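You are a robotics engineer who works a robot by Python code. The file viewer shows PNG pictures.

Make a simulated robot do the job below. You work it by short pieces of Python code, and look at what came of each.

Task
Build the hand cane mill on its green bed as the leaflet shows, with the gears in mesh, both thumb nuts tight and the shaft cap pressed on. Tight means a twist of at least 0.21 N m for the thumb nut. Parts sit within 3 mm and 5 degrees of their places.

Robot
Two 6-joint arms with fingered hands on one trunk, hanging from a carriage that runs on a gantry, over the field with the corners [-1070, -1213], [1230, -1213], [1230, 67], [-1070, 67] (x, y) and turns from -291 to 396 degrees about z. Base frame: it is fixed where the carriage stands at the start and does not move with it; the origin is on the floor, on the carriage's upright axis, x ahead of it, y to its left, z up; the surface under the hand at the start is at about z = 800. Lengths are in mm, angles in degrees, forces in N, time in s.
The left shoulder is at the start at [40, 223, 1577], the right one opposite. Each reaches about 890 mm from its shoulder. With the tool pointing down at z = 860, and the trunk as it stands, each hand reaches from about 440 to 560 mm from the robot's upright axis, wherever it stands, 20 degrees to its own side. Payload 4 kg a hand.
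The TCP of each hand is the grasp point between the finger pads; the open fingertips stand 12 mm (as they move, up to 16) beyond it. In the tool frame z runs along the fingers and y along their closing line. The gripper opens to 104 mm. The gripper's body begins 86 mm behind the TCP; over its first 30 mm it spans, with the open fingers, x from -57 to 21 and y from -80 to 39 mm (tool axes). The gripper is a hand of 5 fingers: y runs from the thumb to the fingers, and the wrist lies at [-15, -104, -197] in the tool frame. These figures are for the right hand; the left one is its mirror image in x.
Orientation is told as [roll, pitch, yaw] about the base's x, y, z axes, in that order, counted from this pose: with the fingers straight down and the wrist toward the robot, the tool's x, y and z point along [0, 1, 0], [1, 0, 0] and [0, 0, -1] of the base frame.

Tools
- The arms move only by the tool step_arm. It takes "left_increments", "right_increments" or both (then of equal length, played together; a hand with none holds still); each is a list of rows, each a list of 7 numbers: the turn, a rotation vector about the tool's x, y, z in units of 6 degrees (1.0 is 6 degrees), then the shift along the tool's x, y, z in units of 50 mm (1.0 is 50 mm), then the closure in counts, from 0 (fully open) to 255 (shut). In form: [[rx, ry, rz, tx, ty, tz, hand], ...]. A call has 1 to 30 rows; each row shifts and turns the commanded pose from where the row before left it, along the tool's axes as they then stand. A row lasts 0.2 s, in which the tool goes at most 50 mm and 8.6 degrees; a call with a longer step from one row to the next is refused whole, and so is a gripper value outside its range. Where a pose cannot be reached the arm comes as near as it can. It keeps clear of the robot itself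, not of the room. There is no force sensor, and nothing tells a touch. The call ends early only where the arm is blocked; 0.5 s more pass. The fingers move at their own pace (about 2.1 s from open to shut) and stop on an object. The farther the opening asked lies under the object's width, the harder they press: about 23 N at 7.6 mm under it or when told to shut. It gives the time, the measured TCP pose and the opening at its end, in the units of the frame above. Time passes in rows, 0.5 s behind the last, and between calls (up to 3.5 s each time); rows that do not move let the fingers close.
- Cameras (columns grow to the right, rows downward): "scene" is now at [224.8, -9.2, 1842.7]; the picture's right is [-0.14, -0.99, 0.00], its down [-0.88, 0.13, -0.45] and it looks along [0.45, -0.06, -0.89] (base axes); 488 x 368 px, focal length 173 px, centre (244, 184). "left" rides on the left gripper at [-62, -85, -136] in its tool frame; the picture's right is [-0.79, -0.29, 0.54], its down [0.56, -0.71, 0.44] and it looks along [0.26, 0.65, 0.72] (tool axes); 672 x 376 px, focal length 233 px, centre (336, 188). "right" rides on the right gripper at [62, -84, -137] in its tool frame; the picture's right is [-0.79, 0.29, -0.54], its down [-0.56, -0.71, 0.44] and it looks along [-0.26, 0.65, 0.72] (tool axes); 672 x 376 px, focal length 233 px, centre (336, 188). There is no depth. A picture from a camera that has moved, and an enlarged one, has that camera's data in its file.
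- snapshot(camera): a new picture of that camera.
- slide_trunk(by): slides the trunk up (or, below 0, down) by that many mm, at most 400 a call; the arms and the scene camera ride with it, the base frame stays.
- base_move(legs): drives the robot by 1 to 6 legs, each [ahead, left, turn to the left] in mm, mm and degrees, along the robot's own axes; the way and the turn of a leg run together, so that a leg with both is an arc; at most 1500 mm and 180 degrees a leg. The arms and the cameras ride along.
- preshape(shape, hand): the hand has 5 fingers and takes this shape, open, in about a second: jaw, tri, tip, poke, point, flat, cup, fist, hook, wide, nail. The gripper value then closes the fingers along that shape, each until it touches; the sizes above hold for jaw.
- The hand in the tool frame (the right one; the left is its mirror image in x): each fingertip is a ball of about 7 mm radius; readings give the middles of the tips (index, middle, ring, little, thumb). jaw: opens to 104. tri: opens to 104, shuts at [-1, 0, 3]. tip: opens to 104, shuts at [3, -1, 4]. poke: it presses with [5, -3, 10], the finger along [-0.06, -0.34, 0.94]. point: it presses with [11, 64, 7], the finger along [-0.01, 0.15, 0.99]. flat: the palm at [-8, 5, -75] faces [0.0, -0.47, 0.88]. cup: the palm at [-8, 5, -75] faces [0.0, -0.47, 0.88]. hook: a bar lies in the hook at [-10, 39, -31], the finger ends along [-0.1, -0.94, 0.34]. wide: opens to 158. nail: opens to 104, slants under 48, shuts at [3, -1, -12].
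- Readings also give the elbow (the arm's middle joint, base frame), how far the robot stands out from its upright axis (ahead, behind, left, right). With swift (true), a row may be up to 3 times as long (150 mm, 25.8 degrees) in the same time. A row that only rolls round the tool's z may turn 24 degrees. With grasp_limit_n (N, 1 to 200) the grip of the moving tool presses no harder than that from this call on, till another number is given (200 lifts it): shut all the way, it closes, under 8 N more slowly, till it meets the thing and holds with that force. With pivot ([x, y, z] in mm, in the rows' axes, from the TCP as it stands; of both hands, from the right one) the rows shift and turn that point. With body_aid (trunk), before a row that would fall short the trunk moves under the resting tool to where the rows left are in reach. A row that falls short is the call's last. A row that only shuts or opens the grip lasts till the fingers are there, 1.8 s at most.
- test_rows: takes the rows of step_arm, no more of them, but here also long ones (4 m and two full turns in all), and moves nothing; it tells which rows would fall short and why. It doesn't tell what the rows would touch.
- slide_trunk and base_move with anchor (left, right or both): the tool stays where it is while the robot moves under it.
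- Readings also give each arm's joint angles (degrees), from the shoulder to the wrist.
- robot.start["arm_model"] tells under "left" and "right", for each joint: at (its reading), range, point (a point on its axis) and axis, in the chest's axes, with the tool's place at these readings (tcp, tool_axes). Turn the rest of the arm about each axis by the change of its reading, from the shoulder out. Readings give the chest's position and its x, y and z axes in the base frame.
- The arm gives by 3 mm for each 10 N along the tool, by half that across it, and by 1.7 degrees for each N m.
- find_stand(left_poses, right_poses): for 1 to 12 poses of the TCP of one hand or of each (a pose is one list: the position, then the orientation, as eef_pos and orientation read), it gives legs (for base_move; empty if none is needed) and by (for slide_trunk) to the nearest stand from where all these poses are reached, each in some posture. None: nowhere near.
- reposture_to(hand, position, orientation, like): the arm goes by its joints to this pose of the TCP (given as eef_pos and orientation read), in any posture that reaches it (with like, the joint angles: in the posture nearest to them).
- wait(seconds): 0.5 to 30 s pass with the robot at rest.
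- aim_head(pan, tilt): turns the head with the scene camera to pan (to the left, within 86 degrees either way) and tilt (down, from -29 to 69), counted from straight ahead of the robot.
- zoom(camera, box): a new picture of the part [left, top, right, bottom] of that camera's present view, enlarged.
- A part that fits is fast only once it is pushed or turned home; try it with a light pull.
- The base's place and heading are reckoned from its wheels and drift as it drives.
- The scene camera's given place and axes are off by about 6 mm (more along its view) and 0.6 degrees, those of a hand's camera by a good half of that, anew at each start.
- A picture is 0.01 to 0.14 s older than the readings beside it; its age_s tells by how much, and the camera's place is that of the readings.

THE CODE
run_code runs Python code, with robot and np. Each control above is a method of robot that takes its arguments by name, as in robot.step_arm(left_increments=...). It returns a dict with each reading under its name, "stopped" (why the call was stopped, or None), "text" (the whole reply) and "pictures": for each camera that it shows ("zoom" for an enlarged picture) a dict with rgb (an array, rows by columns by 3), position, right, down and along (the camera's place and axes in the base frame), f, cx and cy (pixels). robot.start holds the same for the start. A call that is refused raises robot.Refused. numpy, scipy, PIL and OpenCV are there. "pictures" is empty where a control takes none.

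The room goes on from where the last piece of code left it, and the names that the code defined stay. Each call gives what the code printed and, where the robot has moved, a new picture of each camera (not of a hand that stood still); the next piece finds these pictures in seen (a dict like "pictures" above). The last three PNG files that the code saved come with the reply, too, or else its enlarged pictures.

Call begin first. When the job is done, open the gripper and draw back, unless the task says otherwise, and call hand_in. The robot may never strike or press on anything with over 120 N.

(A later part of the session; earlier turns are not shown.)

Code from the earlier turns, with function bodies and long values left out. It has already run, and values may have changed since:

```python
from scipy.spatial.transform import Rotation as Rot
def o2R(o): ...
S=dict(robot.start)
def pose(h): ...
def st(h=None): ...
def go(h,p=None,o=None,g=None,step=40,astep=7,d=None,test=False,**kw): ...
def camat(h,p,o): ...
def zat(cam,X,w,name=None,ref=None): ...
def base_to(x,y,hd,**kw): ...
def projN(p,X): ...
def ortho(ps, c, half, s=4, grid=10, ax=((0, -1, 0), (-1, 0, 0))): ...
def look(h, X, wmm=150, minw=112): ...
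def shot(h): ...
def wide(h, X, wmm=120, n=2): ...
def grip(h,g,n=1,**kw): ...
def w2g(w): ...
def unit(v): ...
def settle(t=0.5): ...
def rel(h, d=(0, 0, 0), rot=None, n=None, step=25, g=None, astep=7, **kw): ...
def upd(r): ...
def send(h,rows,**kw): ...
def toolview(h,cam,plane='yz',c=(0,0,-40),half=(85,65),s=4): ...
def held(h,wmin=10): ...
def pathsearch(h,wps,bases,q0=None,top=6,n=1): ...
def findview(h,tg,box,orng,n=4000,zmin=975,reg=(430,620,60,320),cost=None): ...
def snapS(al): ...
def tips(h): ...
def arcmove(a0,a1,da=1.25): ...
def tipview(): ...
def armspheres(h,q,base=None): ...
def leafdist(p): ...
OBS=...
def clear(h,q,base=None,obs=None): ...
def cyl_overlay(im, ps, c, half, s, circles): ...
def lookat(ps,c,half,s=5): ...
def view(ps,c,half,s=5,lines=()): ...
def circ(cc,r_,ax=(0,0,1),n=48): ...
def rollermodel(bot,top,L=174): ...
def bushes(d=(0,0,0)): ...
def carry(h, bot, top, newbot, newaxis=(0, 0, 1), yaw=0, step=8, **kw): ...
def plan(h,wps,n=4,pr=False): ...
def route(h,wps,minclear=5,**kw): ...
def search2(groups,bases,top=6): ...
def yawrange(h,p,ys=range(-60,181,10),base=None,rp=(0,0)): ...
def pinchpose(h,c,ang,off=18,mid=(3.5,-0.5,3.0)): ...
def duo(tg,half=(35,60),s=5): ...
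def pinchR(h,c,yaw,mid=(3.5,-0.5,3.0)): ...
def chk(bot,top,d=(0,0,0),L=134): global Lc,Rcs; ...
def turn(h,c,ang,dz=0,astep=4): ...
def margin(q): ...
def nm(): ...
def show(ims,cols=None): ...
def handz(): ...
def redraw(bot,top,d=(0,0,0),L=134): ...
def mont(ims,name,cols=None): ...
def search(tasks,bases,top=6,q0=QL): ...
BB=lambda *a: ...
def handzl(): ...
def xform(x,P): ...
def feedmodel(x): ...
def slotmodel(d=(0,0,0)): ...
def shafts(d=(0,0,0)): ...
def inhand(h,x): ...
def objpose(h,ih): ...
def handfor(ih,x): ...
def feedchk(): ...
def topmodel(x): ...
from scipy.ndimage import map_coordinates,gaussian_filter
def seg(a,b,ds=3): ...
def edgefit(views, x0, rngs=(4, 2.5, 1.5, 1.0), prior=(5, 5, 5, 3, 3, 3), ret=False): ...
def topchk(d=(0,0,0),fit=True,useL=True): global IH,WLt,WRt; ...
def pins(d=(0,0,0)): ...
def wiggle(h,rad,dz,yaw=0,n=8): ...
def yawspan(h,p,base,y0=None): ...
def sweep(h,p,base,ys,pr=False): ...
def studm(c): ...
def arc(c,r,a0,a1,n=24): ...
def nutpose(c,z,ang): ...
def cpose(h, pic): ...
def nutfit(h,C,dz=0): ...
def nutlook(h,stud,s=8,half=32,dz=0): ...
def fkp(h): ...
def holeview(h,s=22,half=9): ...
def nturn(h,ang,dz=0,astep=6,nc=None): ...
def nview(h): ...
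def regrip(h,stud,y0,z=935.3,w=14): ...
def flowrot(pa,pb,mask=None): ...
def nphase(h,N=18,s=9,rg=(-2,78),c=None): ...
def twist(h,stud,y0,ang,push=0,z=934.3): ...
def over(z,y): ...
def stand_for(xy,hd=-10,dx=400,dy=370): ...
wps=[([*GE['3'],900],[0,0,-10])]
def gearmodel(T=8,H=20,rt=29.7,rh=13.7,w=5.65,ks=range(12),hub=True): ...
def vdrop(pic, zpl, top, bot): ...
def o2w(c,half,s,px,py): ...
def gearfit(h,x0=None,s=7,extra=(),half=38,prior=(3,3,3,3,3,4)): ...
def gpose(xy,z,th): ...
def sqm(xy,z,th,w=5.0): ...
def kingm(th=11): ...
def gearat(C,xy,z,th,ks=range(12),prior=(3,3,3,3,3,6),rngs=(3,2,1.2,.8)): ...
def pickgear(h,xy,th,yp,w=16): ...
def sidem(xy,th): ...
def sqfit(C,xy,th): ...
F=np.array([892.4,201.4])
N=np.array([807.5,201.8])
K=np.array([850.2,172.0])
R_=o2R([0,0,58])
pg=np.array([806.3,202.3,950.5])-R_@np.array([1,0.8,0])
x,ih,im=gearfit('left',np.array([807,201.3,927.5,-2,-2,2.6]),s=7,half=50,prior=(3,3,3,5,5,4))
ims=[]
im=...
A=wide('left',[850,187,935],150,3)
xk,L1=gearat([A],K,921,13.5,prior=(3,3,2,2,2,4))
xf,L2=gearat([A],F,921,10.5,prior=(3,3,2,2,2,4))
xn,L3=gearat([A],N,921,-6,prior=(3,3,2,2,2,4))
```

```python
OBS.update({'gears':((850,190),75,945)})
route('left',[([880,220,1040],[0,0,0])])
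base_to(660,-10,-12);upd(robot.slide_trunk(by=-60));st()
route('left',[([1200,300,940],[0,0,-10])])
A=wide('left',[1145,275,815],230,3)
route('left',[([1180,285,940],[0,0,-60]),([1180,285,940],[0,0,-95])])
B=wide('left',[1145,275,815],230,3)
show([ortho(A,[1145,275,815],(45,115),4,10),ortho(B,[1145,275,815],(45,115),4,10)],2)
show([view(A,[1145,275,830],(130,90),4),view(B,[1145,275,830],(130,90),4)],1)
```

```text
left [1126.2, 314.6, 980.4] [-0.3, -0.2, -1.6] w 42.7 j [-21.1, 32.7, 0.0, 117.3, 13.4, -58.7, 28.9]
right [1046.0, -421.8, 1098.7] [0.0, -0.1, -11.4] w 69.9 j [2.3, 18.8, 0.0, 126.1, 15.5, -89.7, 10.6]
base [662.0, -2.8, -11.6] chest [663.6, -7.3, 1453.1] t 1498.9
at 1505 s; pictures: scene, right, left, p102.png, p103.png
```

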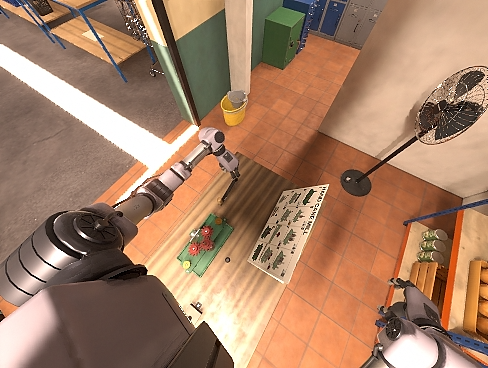

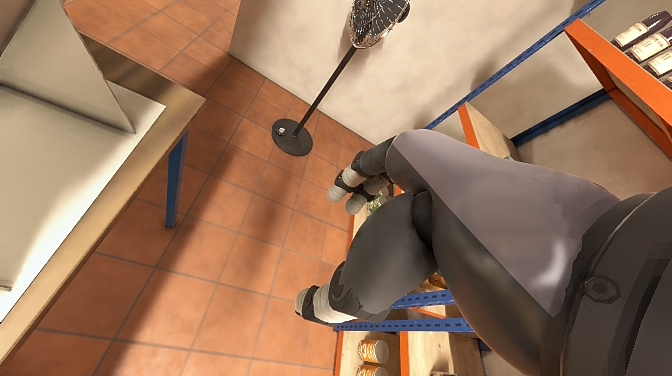

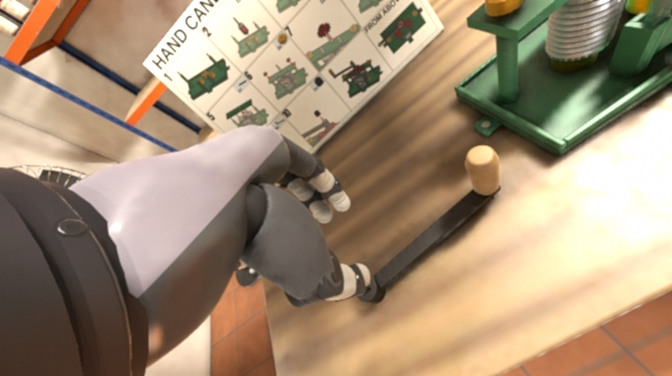

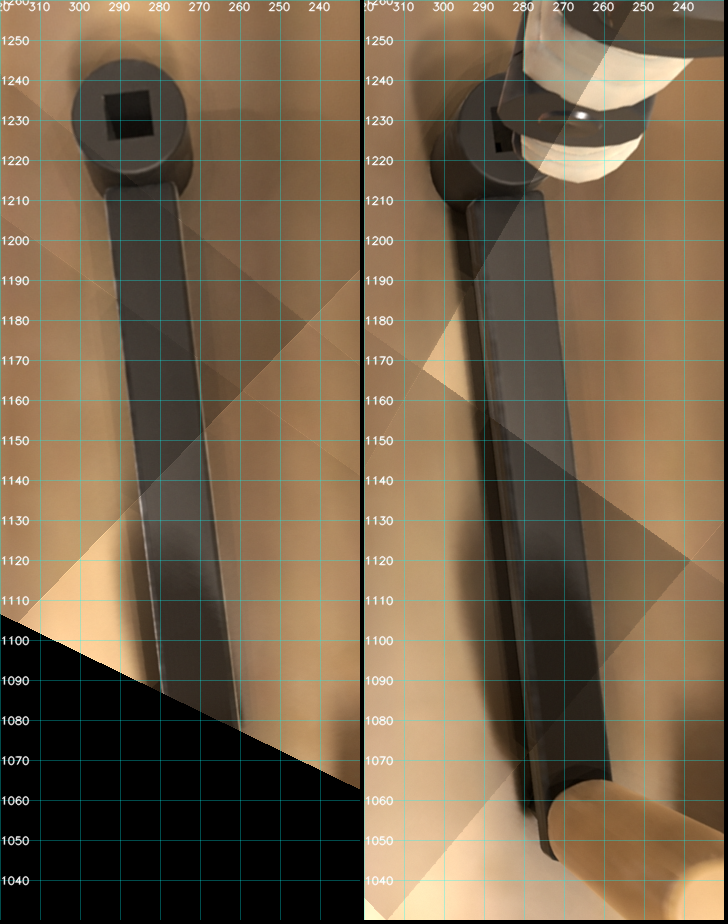

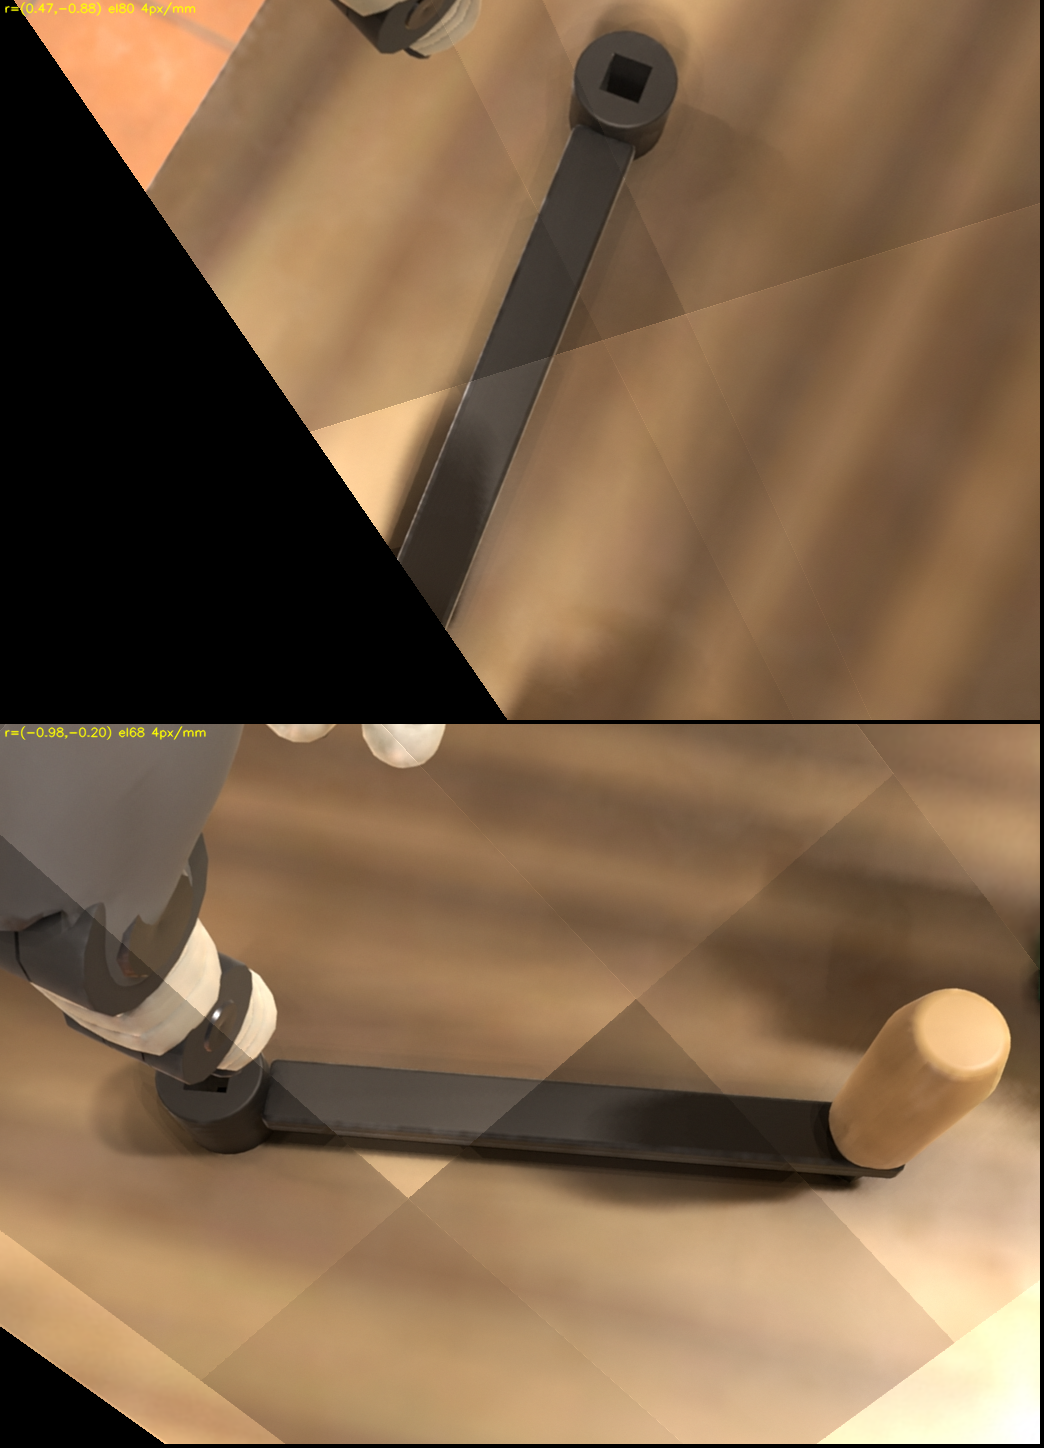

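```python
wps=[([1190,380,900],[0,0,-95]),([1190,400,850],[0,0,-100])];plan('left',wps);route('left',wps)
Cc=wide('left',[1140,275,835],220,3)
d_=unit([np.cos(np.radians(186.4)),np.sin(np.radians(186.4)),0]);n_=np.array([d_[1],-d_[0],0])
print(d_,n_)
show([view(Cc,[1140,275,835],(115,60),6)],1)
```

```text
err 20.9 margin -4.4 [  38.   31.    0.   21.   57.  -85. -128.] clear (75, 'table') end [  38.   31.    0.   21.   57.  -85. -128.]
Traceback (most recent call last):
  File "code199", line 1, in <module>
    wps=[([1190,380,900],[0,0,-95]),([1190,400,850],[0,0,-100])];plan('left',wps);route('left',wps)
                                                                                  ~~~~~^^^^^^^^^^^^
  File "code69", line 9, in route
    raise RuntimeError('bad route: err %s margin %s %s clear %s'%(max(e for q,e in out),min(ms),out[int(np.argmin(ms))][0].round(),cl))
RuntimeError: bad route: err 20.9 margin -4.4078249853832006 [  38.   31.    0.   21.   57.  -85. -128.] clear (75, 'table')
at 1505 s; pictures: none, as the robot has not moved
```

```python
wps=[([1170,230,940],[0,0,-20]),([1130,180,900],[0,0,40]),([1130,165,850],[0,0,50])];plan('left',wps)
print([camat('left',p,o)['position'].round() for p,o in wps])
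wps2=[([1150,370,920],[0,0,-90]),([1140,385,870],[0,0,-90])];plan('left',wps2)
print([camat('left',p,o)['position'].round() for p,o in wps2])
```

```text
err 2.3 margin -1.0 [ -3. -12.   0.  82. -48. -63.  73.] clear (44, 'king') end [ -2. -12.   0.  78. -50. -63.  78.]
[array([1069.,  201., 1076.]), array([1105.,   78., 1036.]), array([1123.,   60.,  986.])]
err 0.0 margin 19.0 [ 13.  34.   0.  78.  70. -91. -87.] clear (85, 'table') end [  12.   37.    0.   60.   74.  -84. -102.]
[array([1088.,  455., 1056.]), array([1078.,  470., 1006.])]
at 1505 s; pictures: none, as the robot has not moved
```

```python
route('left',[([1150,370,920],[0,0,-90]),([1150,395,860],[0,0,-90])])
Cc=wide('left',[1140,275,835],220,3)
d_=np.array([np.cos(np.radians(186.4)),np.sin(np.radians(186.4)),0]);n_=np.array([d_[1],-d_[0],0])
def crankm(Hh=26,za=15.5,ta=8,La=170,Ht=80,rh=13.5):
    L=[circ([0,0,Hh],rh)]
    w=5.65;c=[(w,w),(-w,w),(-w,-w),(w,-w),(w,w)]
    for i in range(4): L.append(seg([*c[i],Hh],[*c[i+1],Hh],1.5))
    L+=[seg([16,9,za],[La-14,9,za],5),seg([16,-9,za],[La-14,-9,za],5)]
    return L
x0=np.array([1225.5,286.3,800,0,0,186.4])
def full(x,**k): return [xform(x,l) for l in crankm(**k)]+[xform(x,circ([0,0,0],13.5)),xform(x,circ([170,0,80],8)),xform(x,seg([16,-9,7.5],[180,-9,7.5])),xform(x,seg([170,0,0],[170,0,80]))]
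show([view(Cc,[1140,275,835],(125,65),6,full(x0))],1)
show([view(A,[1215,285,815],35,8,full(x0)),view(B,[1215,285,815],35,8,full(x0)),view(Cc,[1215,285,815],35,8,full(x0))],3)
```

```text
at 1507 s; pictures: scene, left, p104.png, p105.png
```

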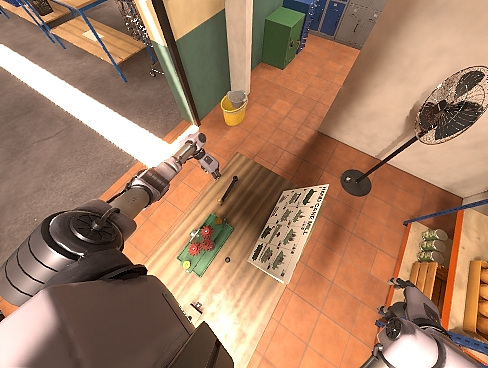

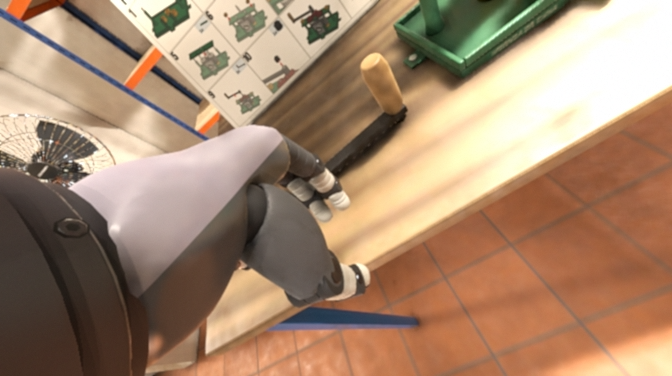

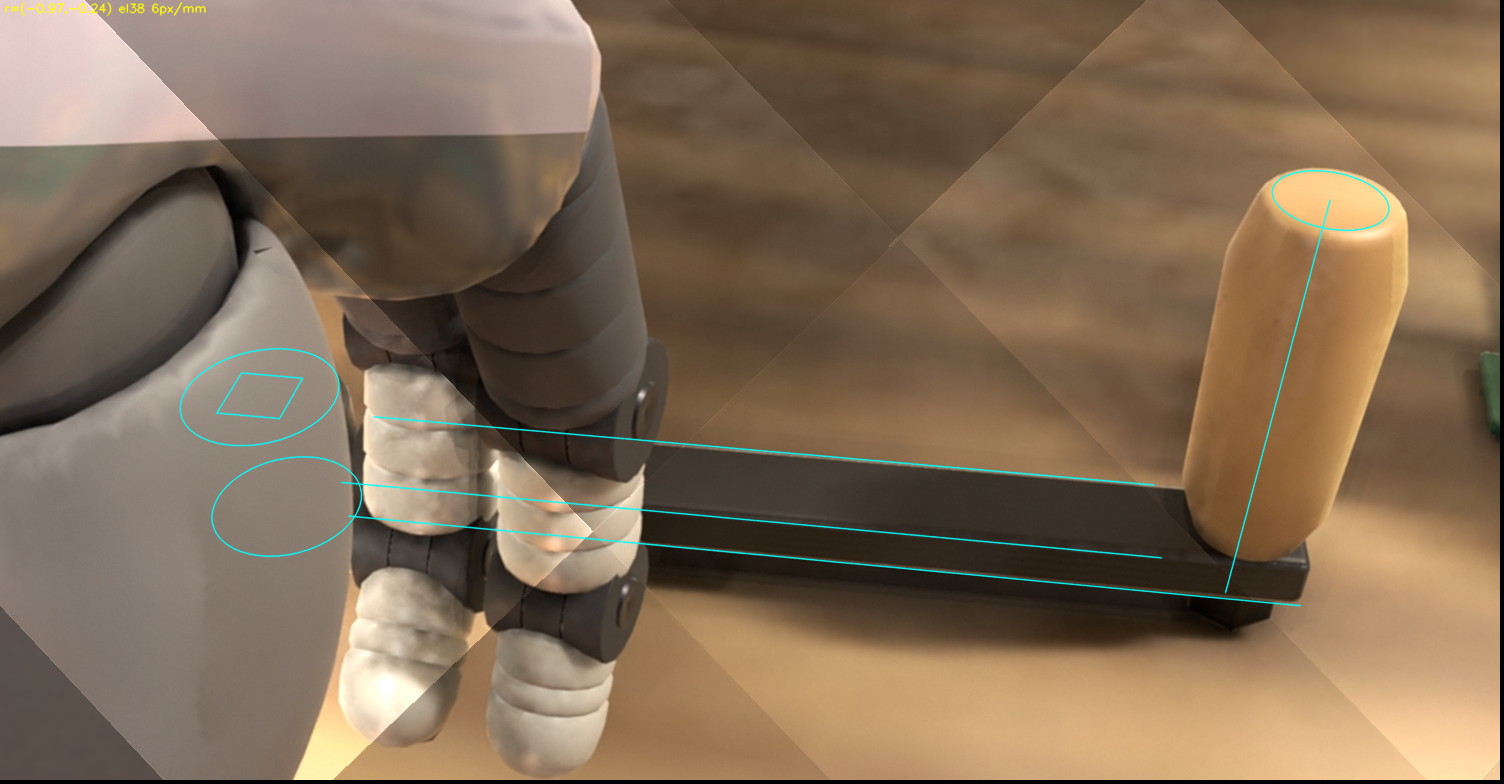

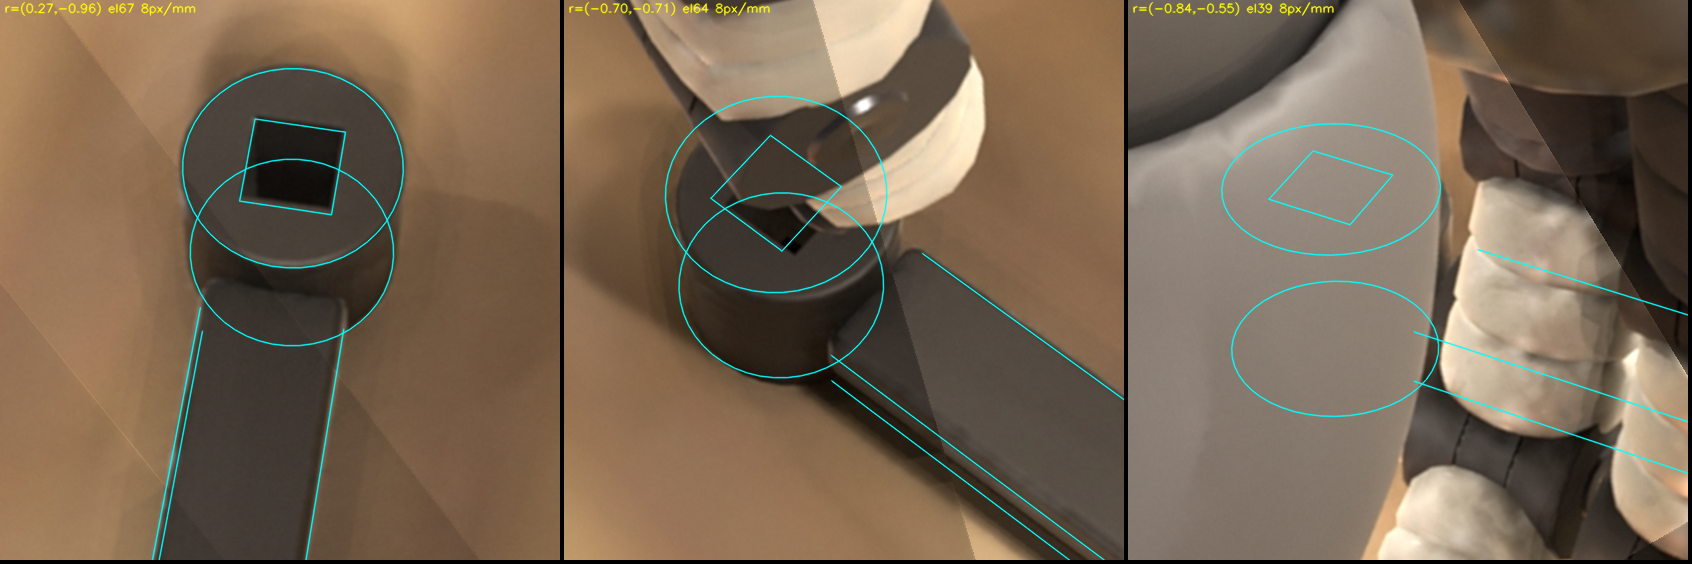

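```python
xc=edgefit([(A,crankm(25.5)),(B,crankm(25.5)[5:]),(Cc,[seg([90,9,15.5],[156,9,15.5],5),seg([90,-9,15.5],[156,-9,15.5],5)])],x0,rngs=(2.5,1.5,1),prior=(3,3,2,.3,.3,2))
gp=xform(xc,[[78,0,11.5]])[0];print(gp)
res=search([('left',gp+[0,0,4],[0,0,96.4]),('left',gp+[0,0,150],[0,0,96.4]),('left',gp+[0,0,150],[0,0,40])],BB([660,700,740,780],[-140,-100,-60,-20],[-10,0,10],[1440]),top=12,q0=np.array([-10,5,0,90,-30,-70,90.]))
```

```text
fit [1226.29  286.51  800.2    -0.58    0.03  186.54] n 199 med 0.2 inl 0.73
[1148.73  277.63  811.22]
13.1 [660, -140, 0, 1440] [[24, 4, 0, 40, -35, -72, 109], [19, 5, 0, 76, -32, -97, 91], [4, 14, 0, 96, -11, -72, 43]]
10.9 [660, -100, 0, 1440] [[23, 0, 0, 42, -38, -74, 110], [19, 0, 0, 76, -37, -98, 92], [4, 7, 0, 97, -17, -73, 42]]
10.6 [700, -140, 0, 1440] [[15, 4, 0, 54, -34, -75, 106], [12, 6, 0, 85, -32, -99, 90], [-3, 16, 0, 104, -10, -73, 45]]
10.0 [700, -100, 0, 1440] [[14, 0, 0, 55, -38, -77, 108], [12, 0, 0, 86, -37, -100, 90], [-3, 8, 0, 105, -16, -74, 43]]
8.7 [740, -140, 0, 1440] [[7, 4, 0, 64, -33, -78, 105], [5, 6, 0, 94, -31, -101, 90], [-11, 18, 0, 110, -9, -73, 48]]
8.7 [740, -100, 0, 1440] [[7, 0, 0, 65, -38, -79, 106], [5, 0, 0, 94, -38, -101, 89], [-10, 9, 0, 111, -16, -74, 44]]
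8.0 [780, -100, 0, 1440] [[0, 0, 0, 73, -37, -80, 105], [-1, 0, 0, 102, -38, -102, 89], [-17, 11, 0, 117, -16, -74, 47]]
7.5 [780, -140, 0, 1440] [[0, 5, 0, 73, -33, -79, 104], [-2, 7, 0, 101, -30, -102, 90], [-19, 21, 0, 116, -9, -72, 52]]
6.4 [780, -140, 10, 1440] [[8, -3, 0, 63, -42, -74, 100], [7, -5, 0, 92, -42, -95, 82], [-6, 6, 0, 110, -14, -72, 33]]
6.3 [660, -140, -10, 1440] [[13, 12, 0, 55, -24, -78, 110], [8, 18, 0, 87, -19, -104, 99], [-10, 30, 0, 104, -2, -72, 62]]
5.9 [740, -140, 10, 1440] [[16, -4, 0, 53, -43, -72, 102], [13, -5, 0, 84, -42, -94, 83], [1, 4, 0, 103, -15, -71, 32]]
5.7 [660, -60, 0, 1440] [[23, -4, 0, 43, -42, -76, 113], [18, -5, 0, 76, -42, -98, 93], [4, 0, 0, 98, -24, -73, 41]]
at 1507 s; pictures: none, as the robot has not moved
```

```python
route('left',[([1150,380,960],[0,0,-80]),([1160,320,980],[0,0,0])])
base_to(690,-120,0);upd(robot.slide_trunk(by=1440-S['chest position'][2]));st()
grip('left',w2g(42),1)
wps=[([1150,278,960],[0,0,40]),([1149,278,940],[0,0,96.5]),([1149,278,880],[0,0,96.5])];plan('left',wps);route('left',wps)
A=wide('left',[1195,283,815],120,2)
xc2=edgefit([(A,crankm(25.5)[:5]+[seg([16,9,15.5],[70,9,15.5],4),seg([16,-9,15.5],[70,-9,15.5],4)])],xc,rngs=(3,2,1.2,.8),prior=(3,3,.5,.2,.2,1))
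show([view(A,[1190,283,815],(70,50),7,full(xc2,Hh=25.5))],1)
```

```text
left [1115.0, 293.3, 968.4] [0.1, 0.3, 11.3] w 42.8 j [-13.8, 30.9, 0.0, 112.3, 14.7, -62.0, 26.2]
right [1146.0, -456.4, 1084.6] [0.0, -0.1, -0.2] w 69.9 j [2.2, 18.7, 0.0, 125.9, 15.4, -89.6, 10.5]
base [688.7, -124.6, -0.5] chest [690.5, -123.5, 1440.9] t 1514.5
err 0.0 margin 13.6 [ 13.   4.   0.  80. -33. -96.  93.] clear (38, 'king') end [ 13.   3.   0.  69. -34. -87.  99.]
fit [1222.68  286.03  799.59   -0.59    0.15  186.37] n 95 med 0.1 inl 0.83
at 1520 s; pictures: scene, right, left, p106.png
```

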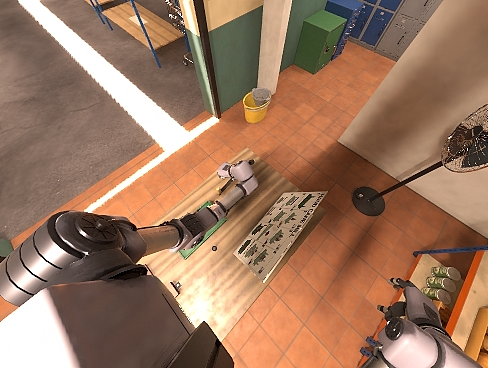

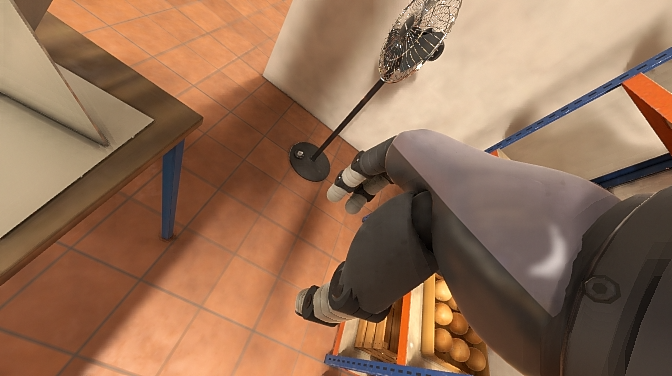

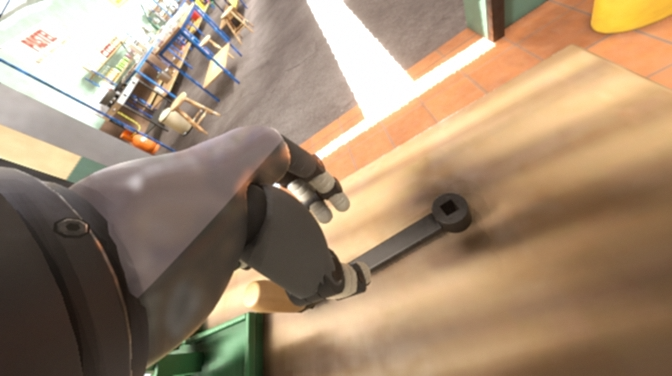

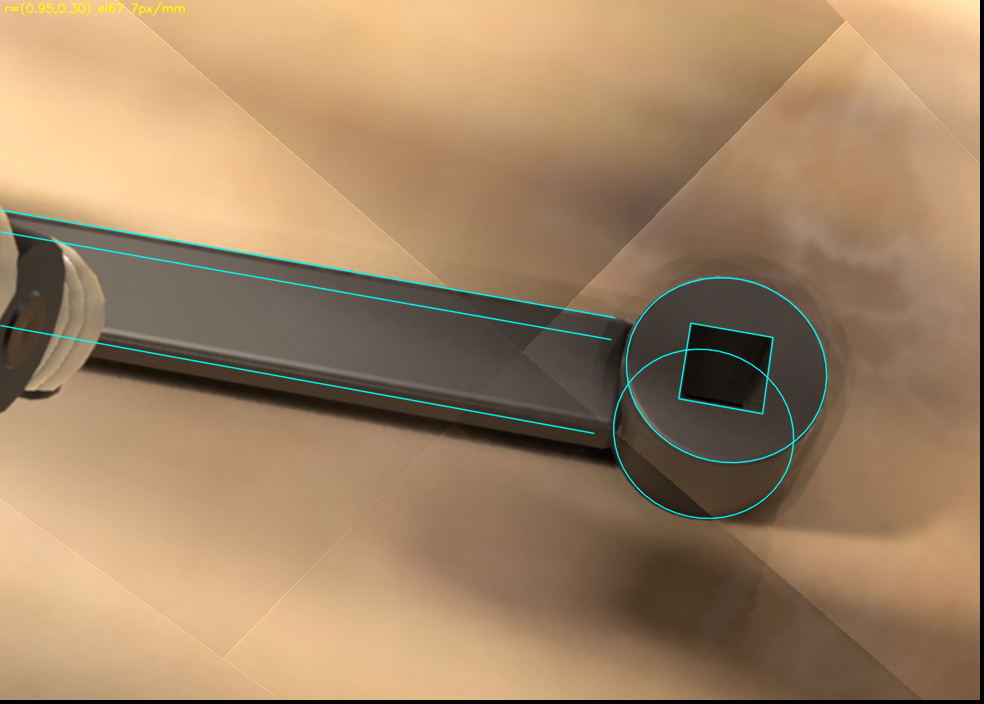

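```python
R_=o2R([0,0,96.4]);gp=xform(np.r_[xc2[:2],800,0,0,xc2[5]],[[78,0,15.0]])[0];print(gp)
route('left',[(gp+[0,0,25],R_)]);go('left',gp+[0,0,4],R_,step=8);settle();go('left',gp,R_);settle();st('left')
grip('left',w2g(26),1);grip('left',w2g(17),2);tips('left');grip('left',w2g(6),3);settle();tips('left');st('left')
CM=crankm(25.5)[:5]+[seg([16,-9,15.5],[55,-9,15.5],3),seg([16,9,7.5],[55,9,7.5],3)]
def crankfit(h,x0=None,prior=(3,3,3,3,3,3),extra=(),s=6):
    p,R=pose(h);c=p+R@np.array([-55,0,0]);C=wide(h,c,100,2);pc,Rc_=cpose(h,C[0])
    if x0 is None: x0=np.r_[pc+Rc_@CI[0],np.degrees(Rot.from_matrix(Rc_@CI[1]).as_rotvec())]
    # fit in a frame turned with the crank, so that the angles stay small
    x=edgefit([(C,CM)],x0,rngs=(3,2,1.2,.8),prior=prior)
    Rg=Rot.from_rotvec(np.radians(x[3:])).as_matrix();ih=(Rc_.T@(x[:3]-pc),Rc_.T@Rg)
    print('  hub at',x[:3].round(1),'ang',round(np.degrees(np.arctan2(Rg[1,0],Rg[0,0])),1),'axis',Rg[:,2].round(3),'| in hand',ih[0].round(1),ih[1][:,2].round(3))
    return x,ih,view(C,c,(65,45),s,[xform(x,l) for l in CM]+list(extra))
x,CI,im=crankfit('left',xc2,prior=(3,3,.7,1,1,3))
rel('left',(0,0,20),step=5);settle();tips('left');st('left')
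x,ih,im2=crankfit('left');show([im,im2],2)
```

```text
[1145.16  277.38  815.  ]
left [1144.2, 277.0, 814.7] [0.1, -0.2, 96.6] w 42.0 j [15.2, 2.7, 0.0, 53.4, -35.5, -76.4, 107.3]
  tips [-6.9, 15.8, 4.6] [10.3, 16.1, 3.8] [-0.3, -16.7, 2.7] w 15.5
  tips [-7.2, 14.0, 3.7] [10.6, 13.9, 4.0] [0.2, -14.4, 2.9] w 11.8
left [1145.5, 276.7, 816.4] [0.1, -0.2, 96.6] w 11.8 j [15.3, 2.7, 0.0, 53.2, -35.5, -76.3, 107.4]
fit [1224.41  287.43  799.49   -0.78    0.46  186.1 ] n 96 med 0.1 inl 0.95
  hub at [1224.4  287.4  799.5] ang -173.9 axis [-0.01  0.01  1.  ] | in hand [-81.3   2.   16.1] [ 0.01  0.01 -1.  ]
  tips [-7.2, 14.0, 3.7] [10.6, 13.9, 4.0] [0.2, -14.4, 2.9] w 11.9
left [1145.4, 277.4, 835.5] [0.2, 0.2, 96.6] w 11.9 j [14.1, 3.0, 0.0, 59.2, -34.3, -80.2, 104.3]
fit [1224.53  285.77  821.26    4.83    5.05 -182.74] n 43 med 0.2 inl 0.79
  hub at [1224.5  285.8  821.3] ang 177.0 axis [-0.05 -0.05  1.  ] | in hand [-81.4  -0.8  14.6] [ 0.07 -0.05 -1.  ]
at 1530 s; pictures: scene, left, p107.png
```

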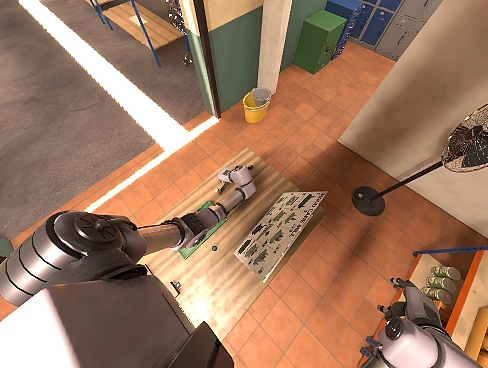

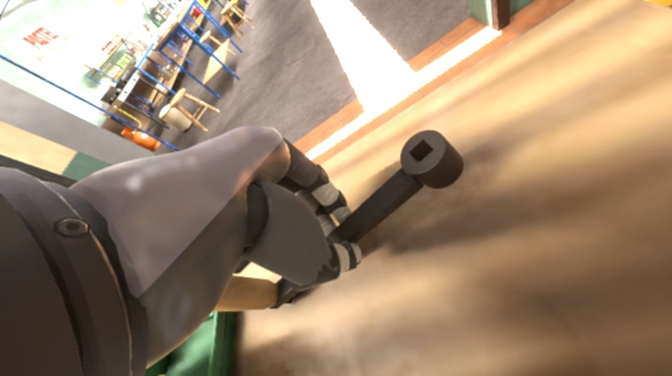

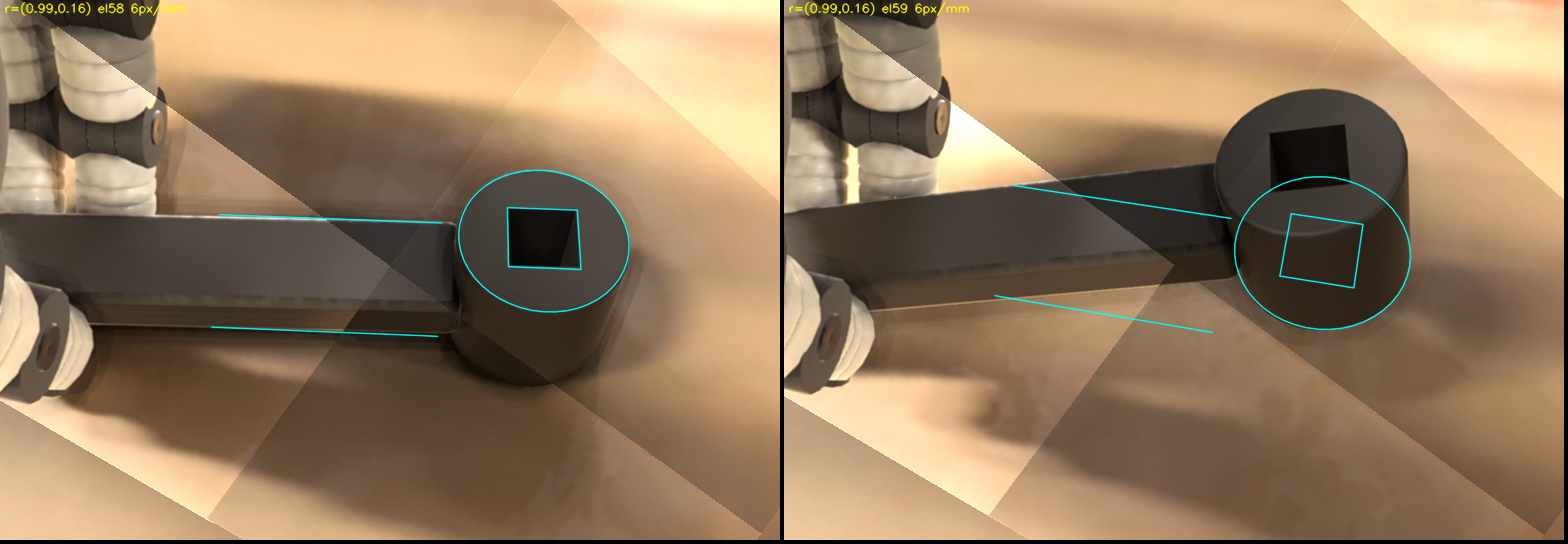

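```python
rel('left',(0,0,-20),step=5);settle();grip('left',w2g(40),3);settle();st('left')
x,ih,im=crankfit('left',xc2,prior=(3,3,.7,.5,.5,3))
z=look('left',xform(x,[[160,0,50]])[0],110)
print(S['left_fingertips'])
zs=zat('scene',xform(x,[[130,0,50]])[0],200)
show([im,z['rgb']],2)
```

```text
left [1144.2, 276.6, 816.6] [0.4, 0.2, 96.6] w 39.9 j [15.3, 2.8, 0.0, 53.5, -34.9, -76.7, 106.8]
fit [1222.99  289.39  799.76   -0.52    0.14  187.86] n 96 med 0.1 inl 0.94
  hub at [1223.   289.4  799.8] ang -172.1 axis [-0.01  0.    1.  ] | in hand [-81.3   3.9  16.3] [ 0.01 -0.   -1.  ]
[[-7.6, 26.2, 3.6], [9.7, 28.2, 4.0], [26.2, -7.1, -55.9], [41.3, -9.5, -61.9], [-0.1, -27.9, 3.3]]
at 1534 s; pictures: scene, left, p108.png
```

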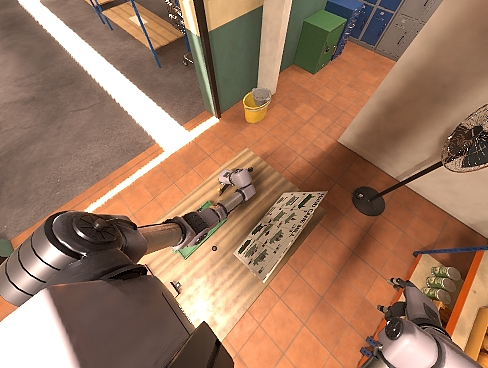

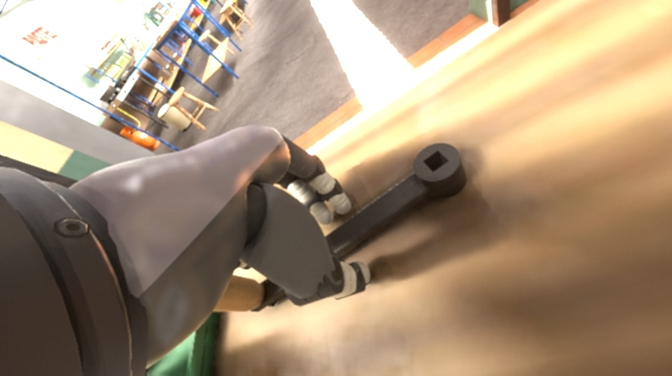

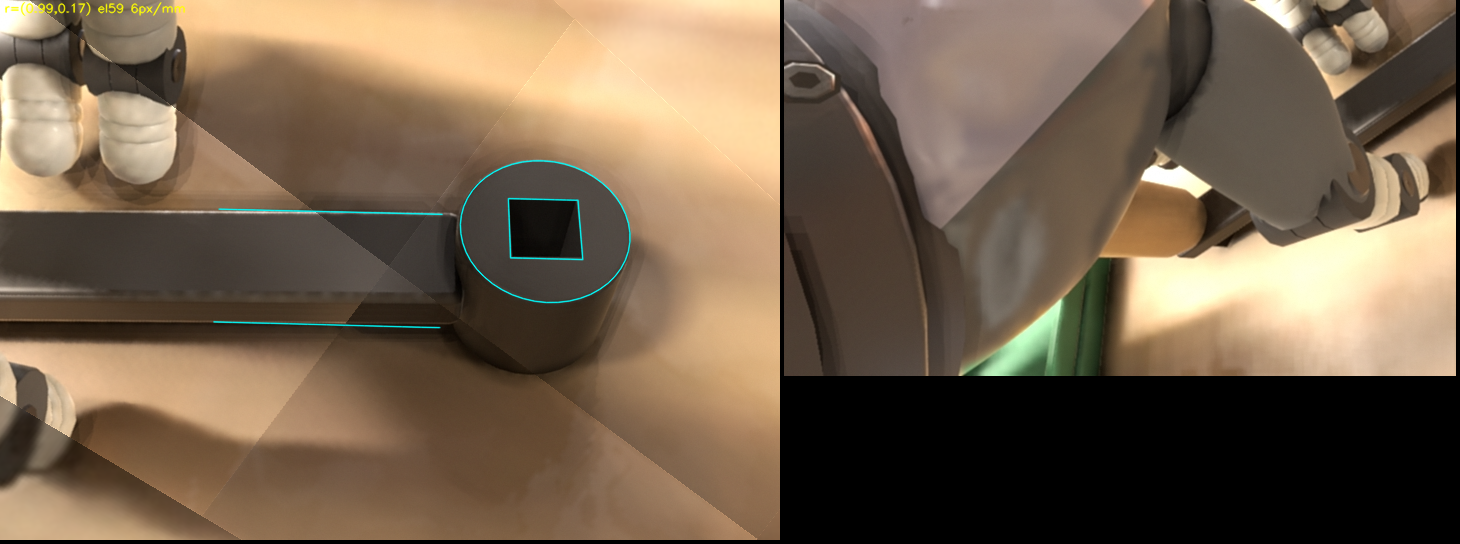

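```python
def crankpick(x,d):
    R_=o2R([0,0,x[5]-90]);gp=xform(np.r_[x[:2],800,0,0,x[5]],[[d,0,14.6]])[0]
    go('left',gp,R_,step=6);settle();go('left',gp,R_);settle();st('left')
    grip('left',w2g(26),1);grip('left',w2g(17),2);grip('left',w2g(4),3);settle();tips('left');st('left')
def crankfit(h,x0=None,prior=(3,3,3,3,3,3),extra=(),s=5,rngs=(3,2,1.2,.8)):
    p,R=pose(h);c=p+R@np.array([-75,0,0]);C=wide(h,c,110,2);pc,Rc_=cpose(h,C[0])
    if x0 is None: x0=np.r_[pc+Rc_@CI[0],np.degrees(Rot.from_matrix(Rc_@CI[1]).as_rotvec())]
    R0=Rot.from_rotvec(np.radians(x0[3:])).as_matrix();M=[l@R0.T for l in CM]
    x=edgefit([(C,M)],np.r_[x0[:3],0,0,0],rngs=rngs,prior=prior)
    Rg=Rot.from_rotvec(np.radians(x[3:])).as_matrix()@R0;ih=(Rc_.T@(x[:3]-pc),Rc_.T@Rg);x=np.r_[x[:3],np.degrees(Rot.from_matrix(Rg).as_rotvec())]
    print('  hub at',x[:3].round(1),'ang',round(np.degrees(np.arctan2(Rg[1,0],Rg[0,0])),1),'axis',Rg[:,2].round(3),'| in hand',ih[0].round(1),ih[1][:,2].round(3))
    return x,ih,view(C,c,(70,45),s,[xform(x,l) for l in CM]+list(extra))
CM=crankm(25.5)[:5]+[seg([16,-9,15.3],[75,-9,15.3],3),seg([16,8.6,7.7],[75,8.6,7.7],3)]
xg=x.copy();crankpick(xg,100)
x,CI,im=crankfit('left',xg,prior=(3,3,.7,1,1,3))
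rel('left',(0,0,6),step=3);settle();st('left')
x,ih,im2=crankfit('left',rngs=(5,3,2,1.2,.8));show([im,im2],2)
```

```text
left [1124.5, 276.1, 815.0] [-0.3, 0.1, 98.2] w 39.9 j [11.4, 2.8, 0.0, 58.8, -34.5, -78.2, 107.7]
  tips [-7.1, 14.4, 3.1] [9.6, 12.7, 3.0] [-0.1, -14.6, 1.8] w 13.5
left [1124.6, 276.1, 815.0] [-0.3, 0.1, 98.2] w 13.5 j [11.5, 2.7, 0.0, 58.7, -34.6, -78.2, 107.7]
fit [1222.19  289.17  798.66    1.17    0.43   -3.2 ] n 53 med 0.29 inl 0.75
  hub at [1222.2  289.2  798.7] ang -175.3 axis [ 0.   -0.02  1.  ] | in hand [-98.3  -0.8  18.1] [-0.   -0.02 -1.  ]
left [1124.3, 276.3, 818.6] [-0.3, 0.2, 98.2] w 13.5 j [11.1, 2.8, 0.0, 60.1, -34.4, -78.9, 107.2]
fit [1220.42  291.75  800.76    3.01    0.82    1.26] n 61 med 0.29 inl 0.67
  hub at [1220.4  291.7  800.8] ang -174.0 axis [ 0.02 -0.07  1.  ] | in hand [-99.2   3.2  19.8] [-0.01 -0.08 -1.  ]
at 1542 s; pictures: scene, left, p109.png
```

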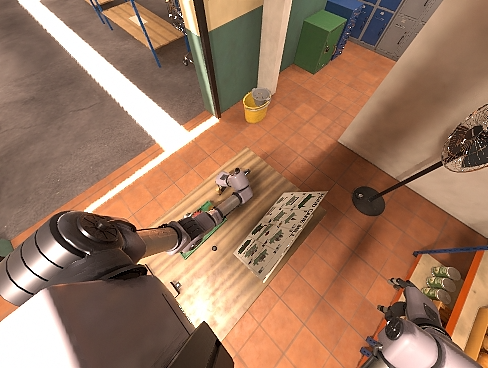

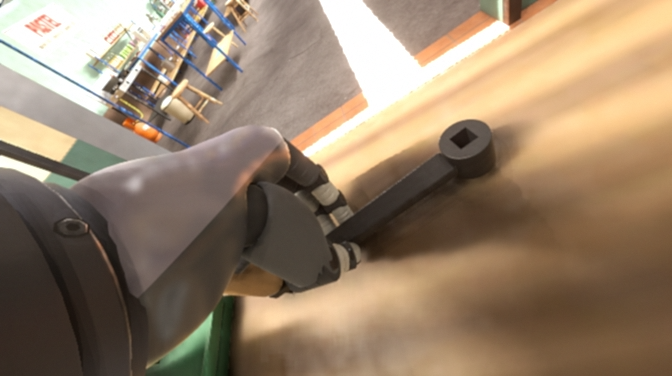

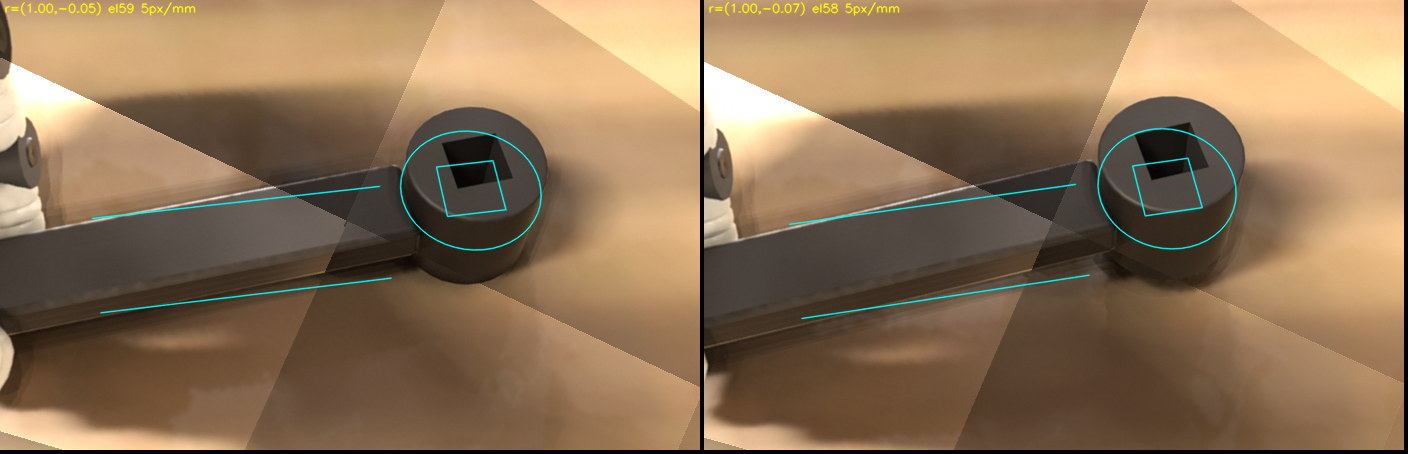

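```python
def edgescore(C,M,x):
    P=np.vstack([l[:-1]/2+l[1:]/2 for l in M]);T=np.vstack([l[1:]-l[:-1] for l in M]);T/=np.linalg.norm(T,axis=1)[:,None]
    sc=np.zeros(len(P));todo=np.ones(len(P),bool)
    for p in sorted(C,key=lambda a:-a['f']):
        if 'sm' not in p: p['sm']=gaussian_filter(p['rgb'].astype(np.float32),(1.2,1.2,0))
        im=p['sm'];uv=projN(p,xform(x,P));t=projN(p,xform(x,P+T*.1))-uv;t/=np.linalg.norm(t,axis=1)[:,None]+1e-9;n=np.c_[-t[:,1],t[:,0]]*2.5
        ok=todo&(uv[:,0]>4)&(uv[:,0]<im.shape[1]-4)&(uv[:,1]>4)&(uv[:,1]<im.shape[0]-4);todo&=~ok
        if ok.any():
            f=lambda Q:np.stack([map_coordinates(im[...,c],[Q[:,1]-.5,Q[:,0]-.5],order=1) for c in range(3)],-1)
            sc[ok]=np.minimum(np.linalg.norm(f(uv[ok]+n[ok])-f(uv[ok]-n[ok]),axis=1),25)
    return sc.mean()
def crankfit(h,x0=None,prior=(3,3,3,3,3,3),extra=(),s=5,rngs=(2,1.2,.8),span=0):
    p,R=pose(h);c=p+R@np.array([-75,0,0]);C=wide(h,c,110,2);pc,Rc_=cpose(h,C[0])
    if x0 is None: x0=np.r_[pc+Rc_@CI[0],np.degrees(Rot.from_matrix(Rc_@CI[1]).as_rotvec())]
    R0=Rot.from_rotvec(np.radians(x0[3:])).as_matrix();p0=x0[:3]
    if span:
        g=pc+Rc_@np.array([1,0,3.5]);best=[]
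        for a in np.arange(-span,span+.1,.7):
            for b in np.arange(-span,span+.1,1.):
                for dx in (-2,-1,0,1,2):
                    Q=Rot.from_rotvec(np.radians(Rc_[:,2]*a+Rc_[:,1]*b)).as_matrix();xx=np.r_[g+Q@(p0-g)+Rc_[:,0]*dx,np.degrees(Rot.from_matrix(Q@R0).as_rotvec())]
                    best.append((edgescore(C,CM,xx),a,b,xx))
        best.sort(key=lambda t:-t[0]);print('  search',[np.round(t[:3],1).tolist() for t in best[:3]]);xx=best[0][3];p0=xx[:3];R0=Rot.from_rotvec(np.radians(xx[3:])).as_matrix()
    M=[l@R0.T for l in CM]
    x=edgefit([(C,M)],np.r_[p0,0,0,0],rngs=rngs,prior=prior)
    Rg=Rot.from_rotvec(np.radians(x[3:])).as_matrix()@R0;ih=(Rc_.T@(x[:3]-pc),Rc_.T@Rg);x=np.r_[x[:3],np.degrees(Rot.from_matrix(Rg).as_rotvec())]
    print('  hub at',x[:3].round(1),'ang',round(np.degrees(np.arctan2(Rg[1,0],Rg[0,0])),1),'axis',Rg[:,2].round(3),'| in hand',ih[0].round(1),ih[1][:,2].round(3))
    return x,ih,view(C,c,(70,45),s,[xform(x,l) for l in CM]+list(extra))
x,CI,im=crankfit('left',xg+[0,0,4,0,0,0],span=6)
rel('left',(0,0,10),step=3);settle();st('left')
x,ih,im2=crankfit('left',span=8);show([im,im2],2)
```

```text
search [[22.1, -1.1, -4.0], [21.8, -2.5, -2.0], [20.8, -1.8, -3.0]]
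fit [1223.29  293.75  807.57    0.35   -0.21   -0.42] n 108 med 0.1 inl 0.94
  hub at [1223.3  293.7  807.6] ang -171.5 axis [-0.08 -0.01  1.  ] | in hand [-102.3    4.8   13. ] [ 0.08 -0.01 -1.  ]
left [1123.9, 276.5, 830.5] [-0.3, 0.2, 98.2] w 13.5 j [10.4, 2.9, 0.0, 63.2, -34.1, -81.0, 105.8]
  search [[22.7, -0.3, 0.0], [22.5, 0.4, -1.0], [21.5, -1.0, 1.0]]
fit [1222.94  295.18  818.67    0.5     0.06   -0.09] n 107 med 0.07 inl 0.94
  hub at [1222.9  295.2  818.7] ang -171.3 axis [-0.08 -0.02  1.  ] | in hand [-102.5    5.4   13.5] [ 0.08 -0.02 -1.  ]
at 1544 s; pictures: scene, left, p110.png
```

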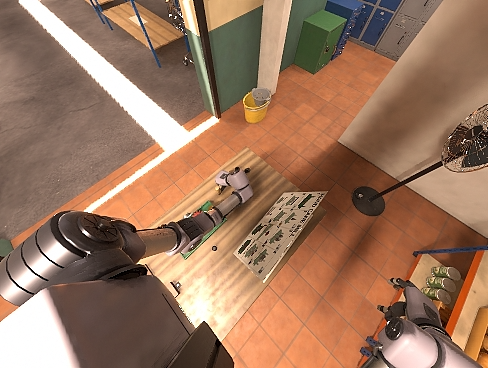

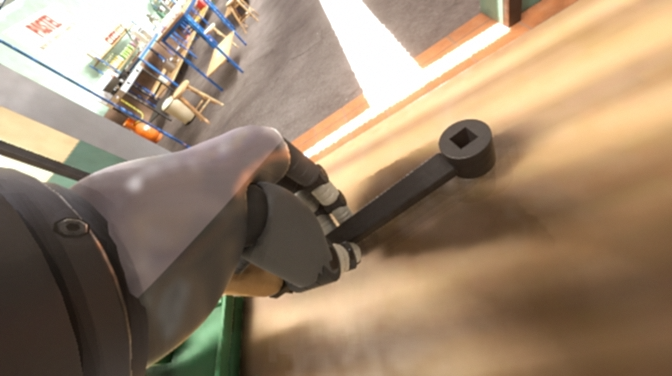

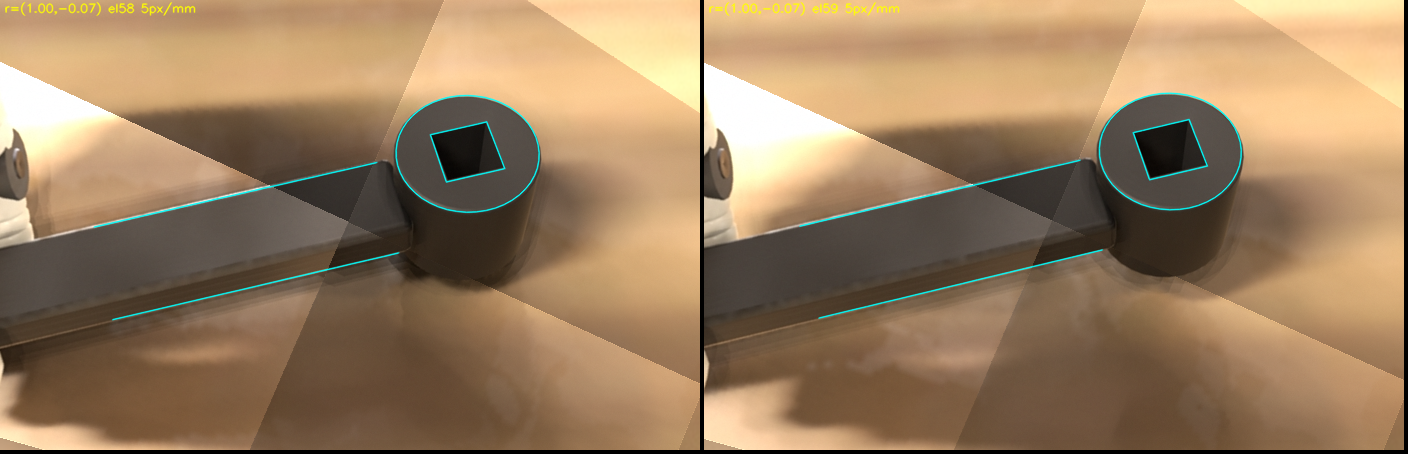

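```python
CI=ih;settle(3);x,ih,im=crankfit('left');tips('left')
Hh=wide('left',xform(x,[[165,0,15]])[0],70,1)
def endm(): return [seg([140,8.6,7.7],[179.5,8.6,7.7],3),seg([179.5,8.6,7.7],[179.5,8.6,15.3],2),seg([140,-9,15.3],[160,-9,15.3],3),circ([170,0,15.5],9),circ([170,0,26],12)]
show([im,view(Hh,xform(x,[[165,0,15]])[0],35,8,[xform(x,l) for l in endm()])],2)
```

```text
fit [1223.01  297.19  818.63    0.42    0.08    1.02] n 107 med 0.08 inl 0.93
  hub at [1223.   297.2  818.6] ang -170.3 axis [-0.08 -0.03  1.  ] | in hand [-102.7    7.3   13.6] [ 0.07 -0.03 -1.  ]
  tips [-7.1, 14.4, 3.1] [9.6, 12.7, 3.0] [-0.2, -12.4, 1.6] w 13.1
at 1547 s; pictures: scene, p111.png
```

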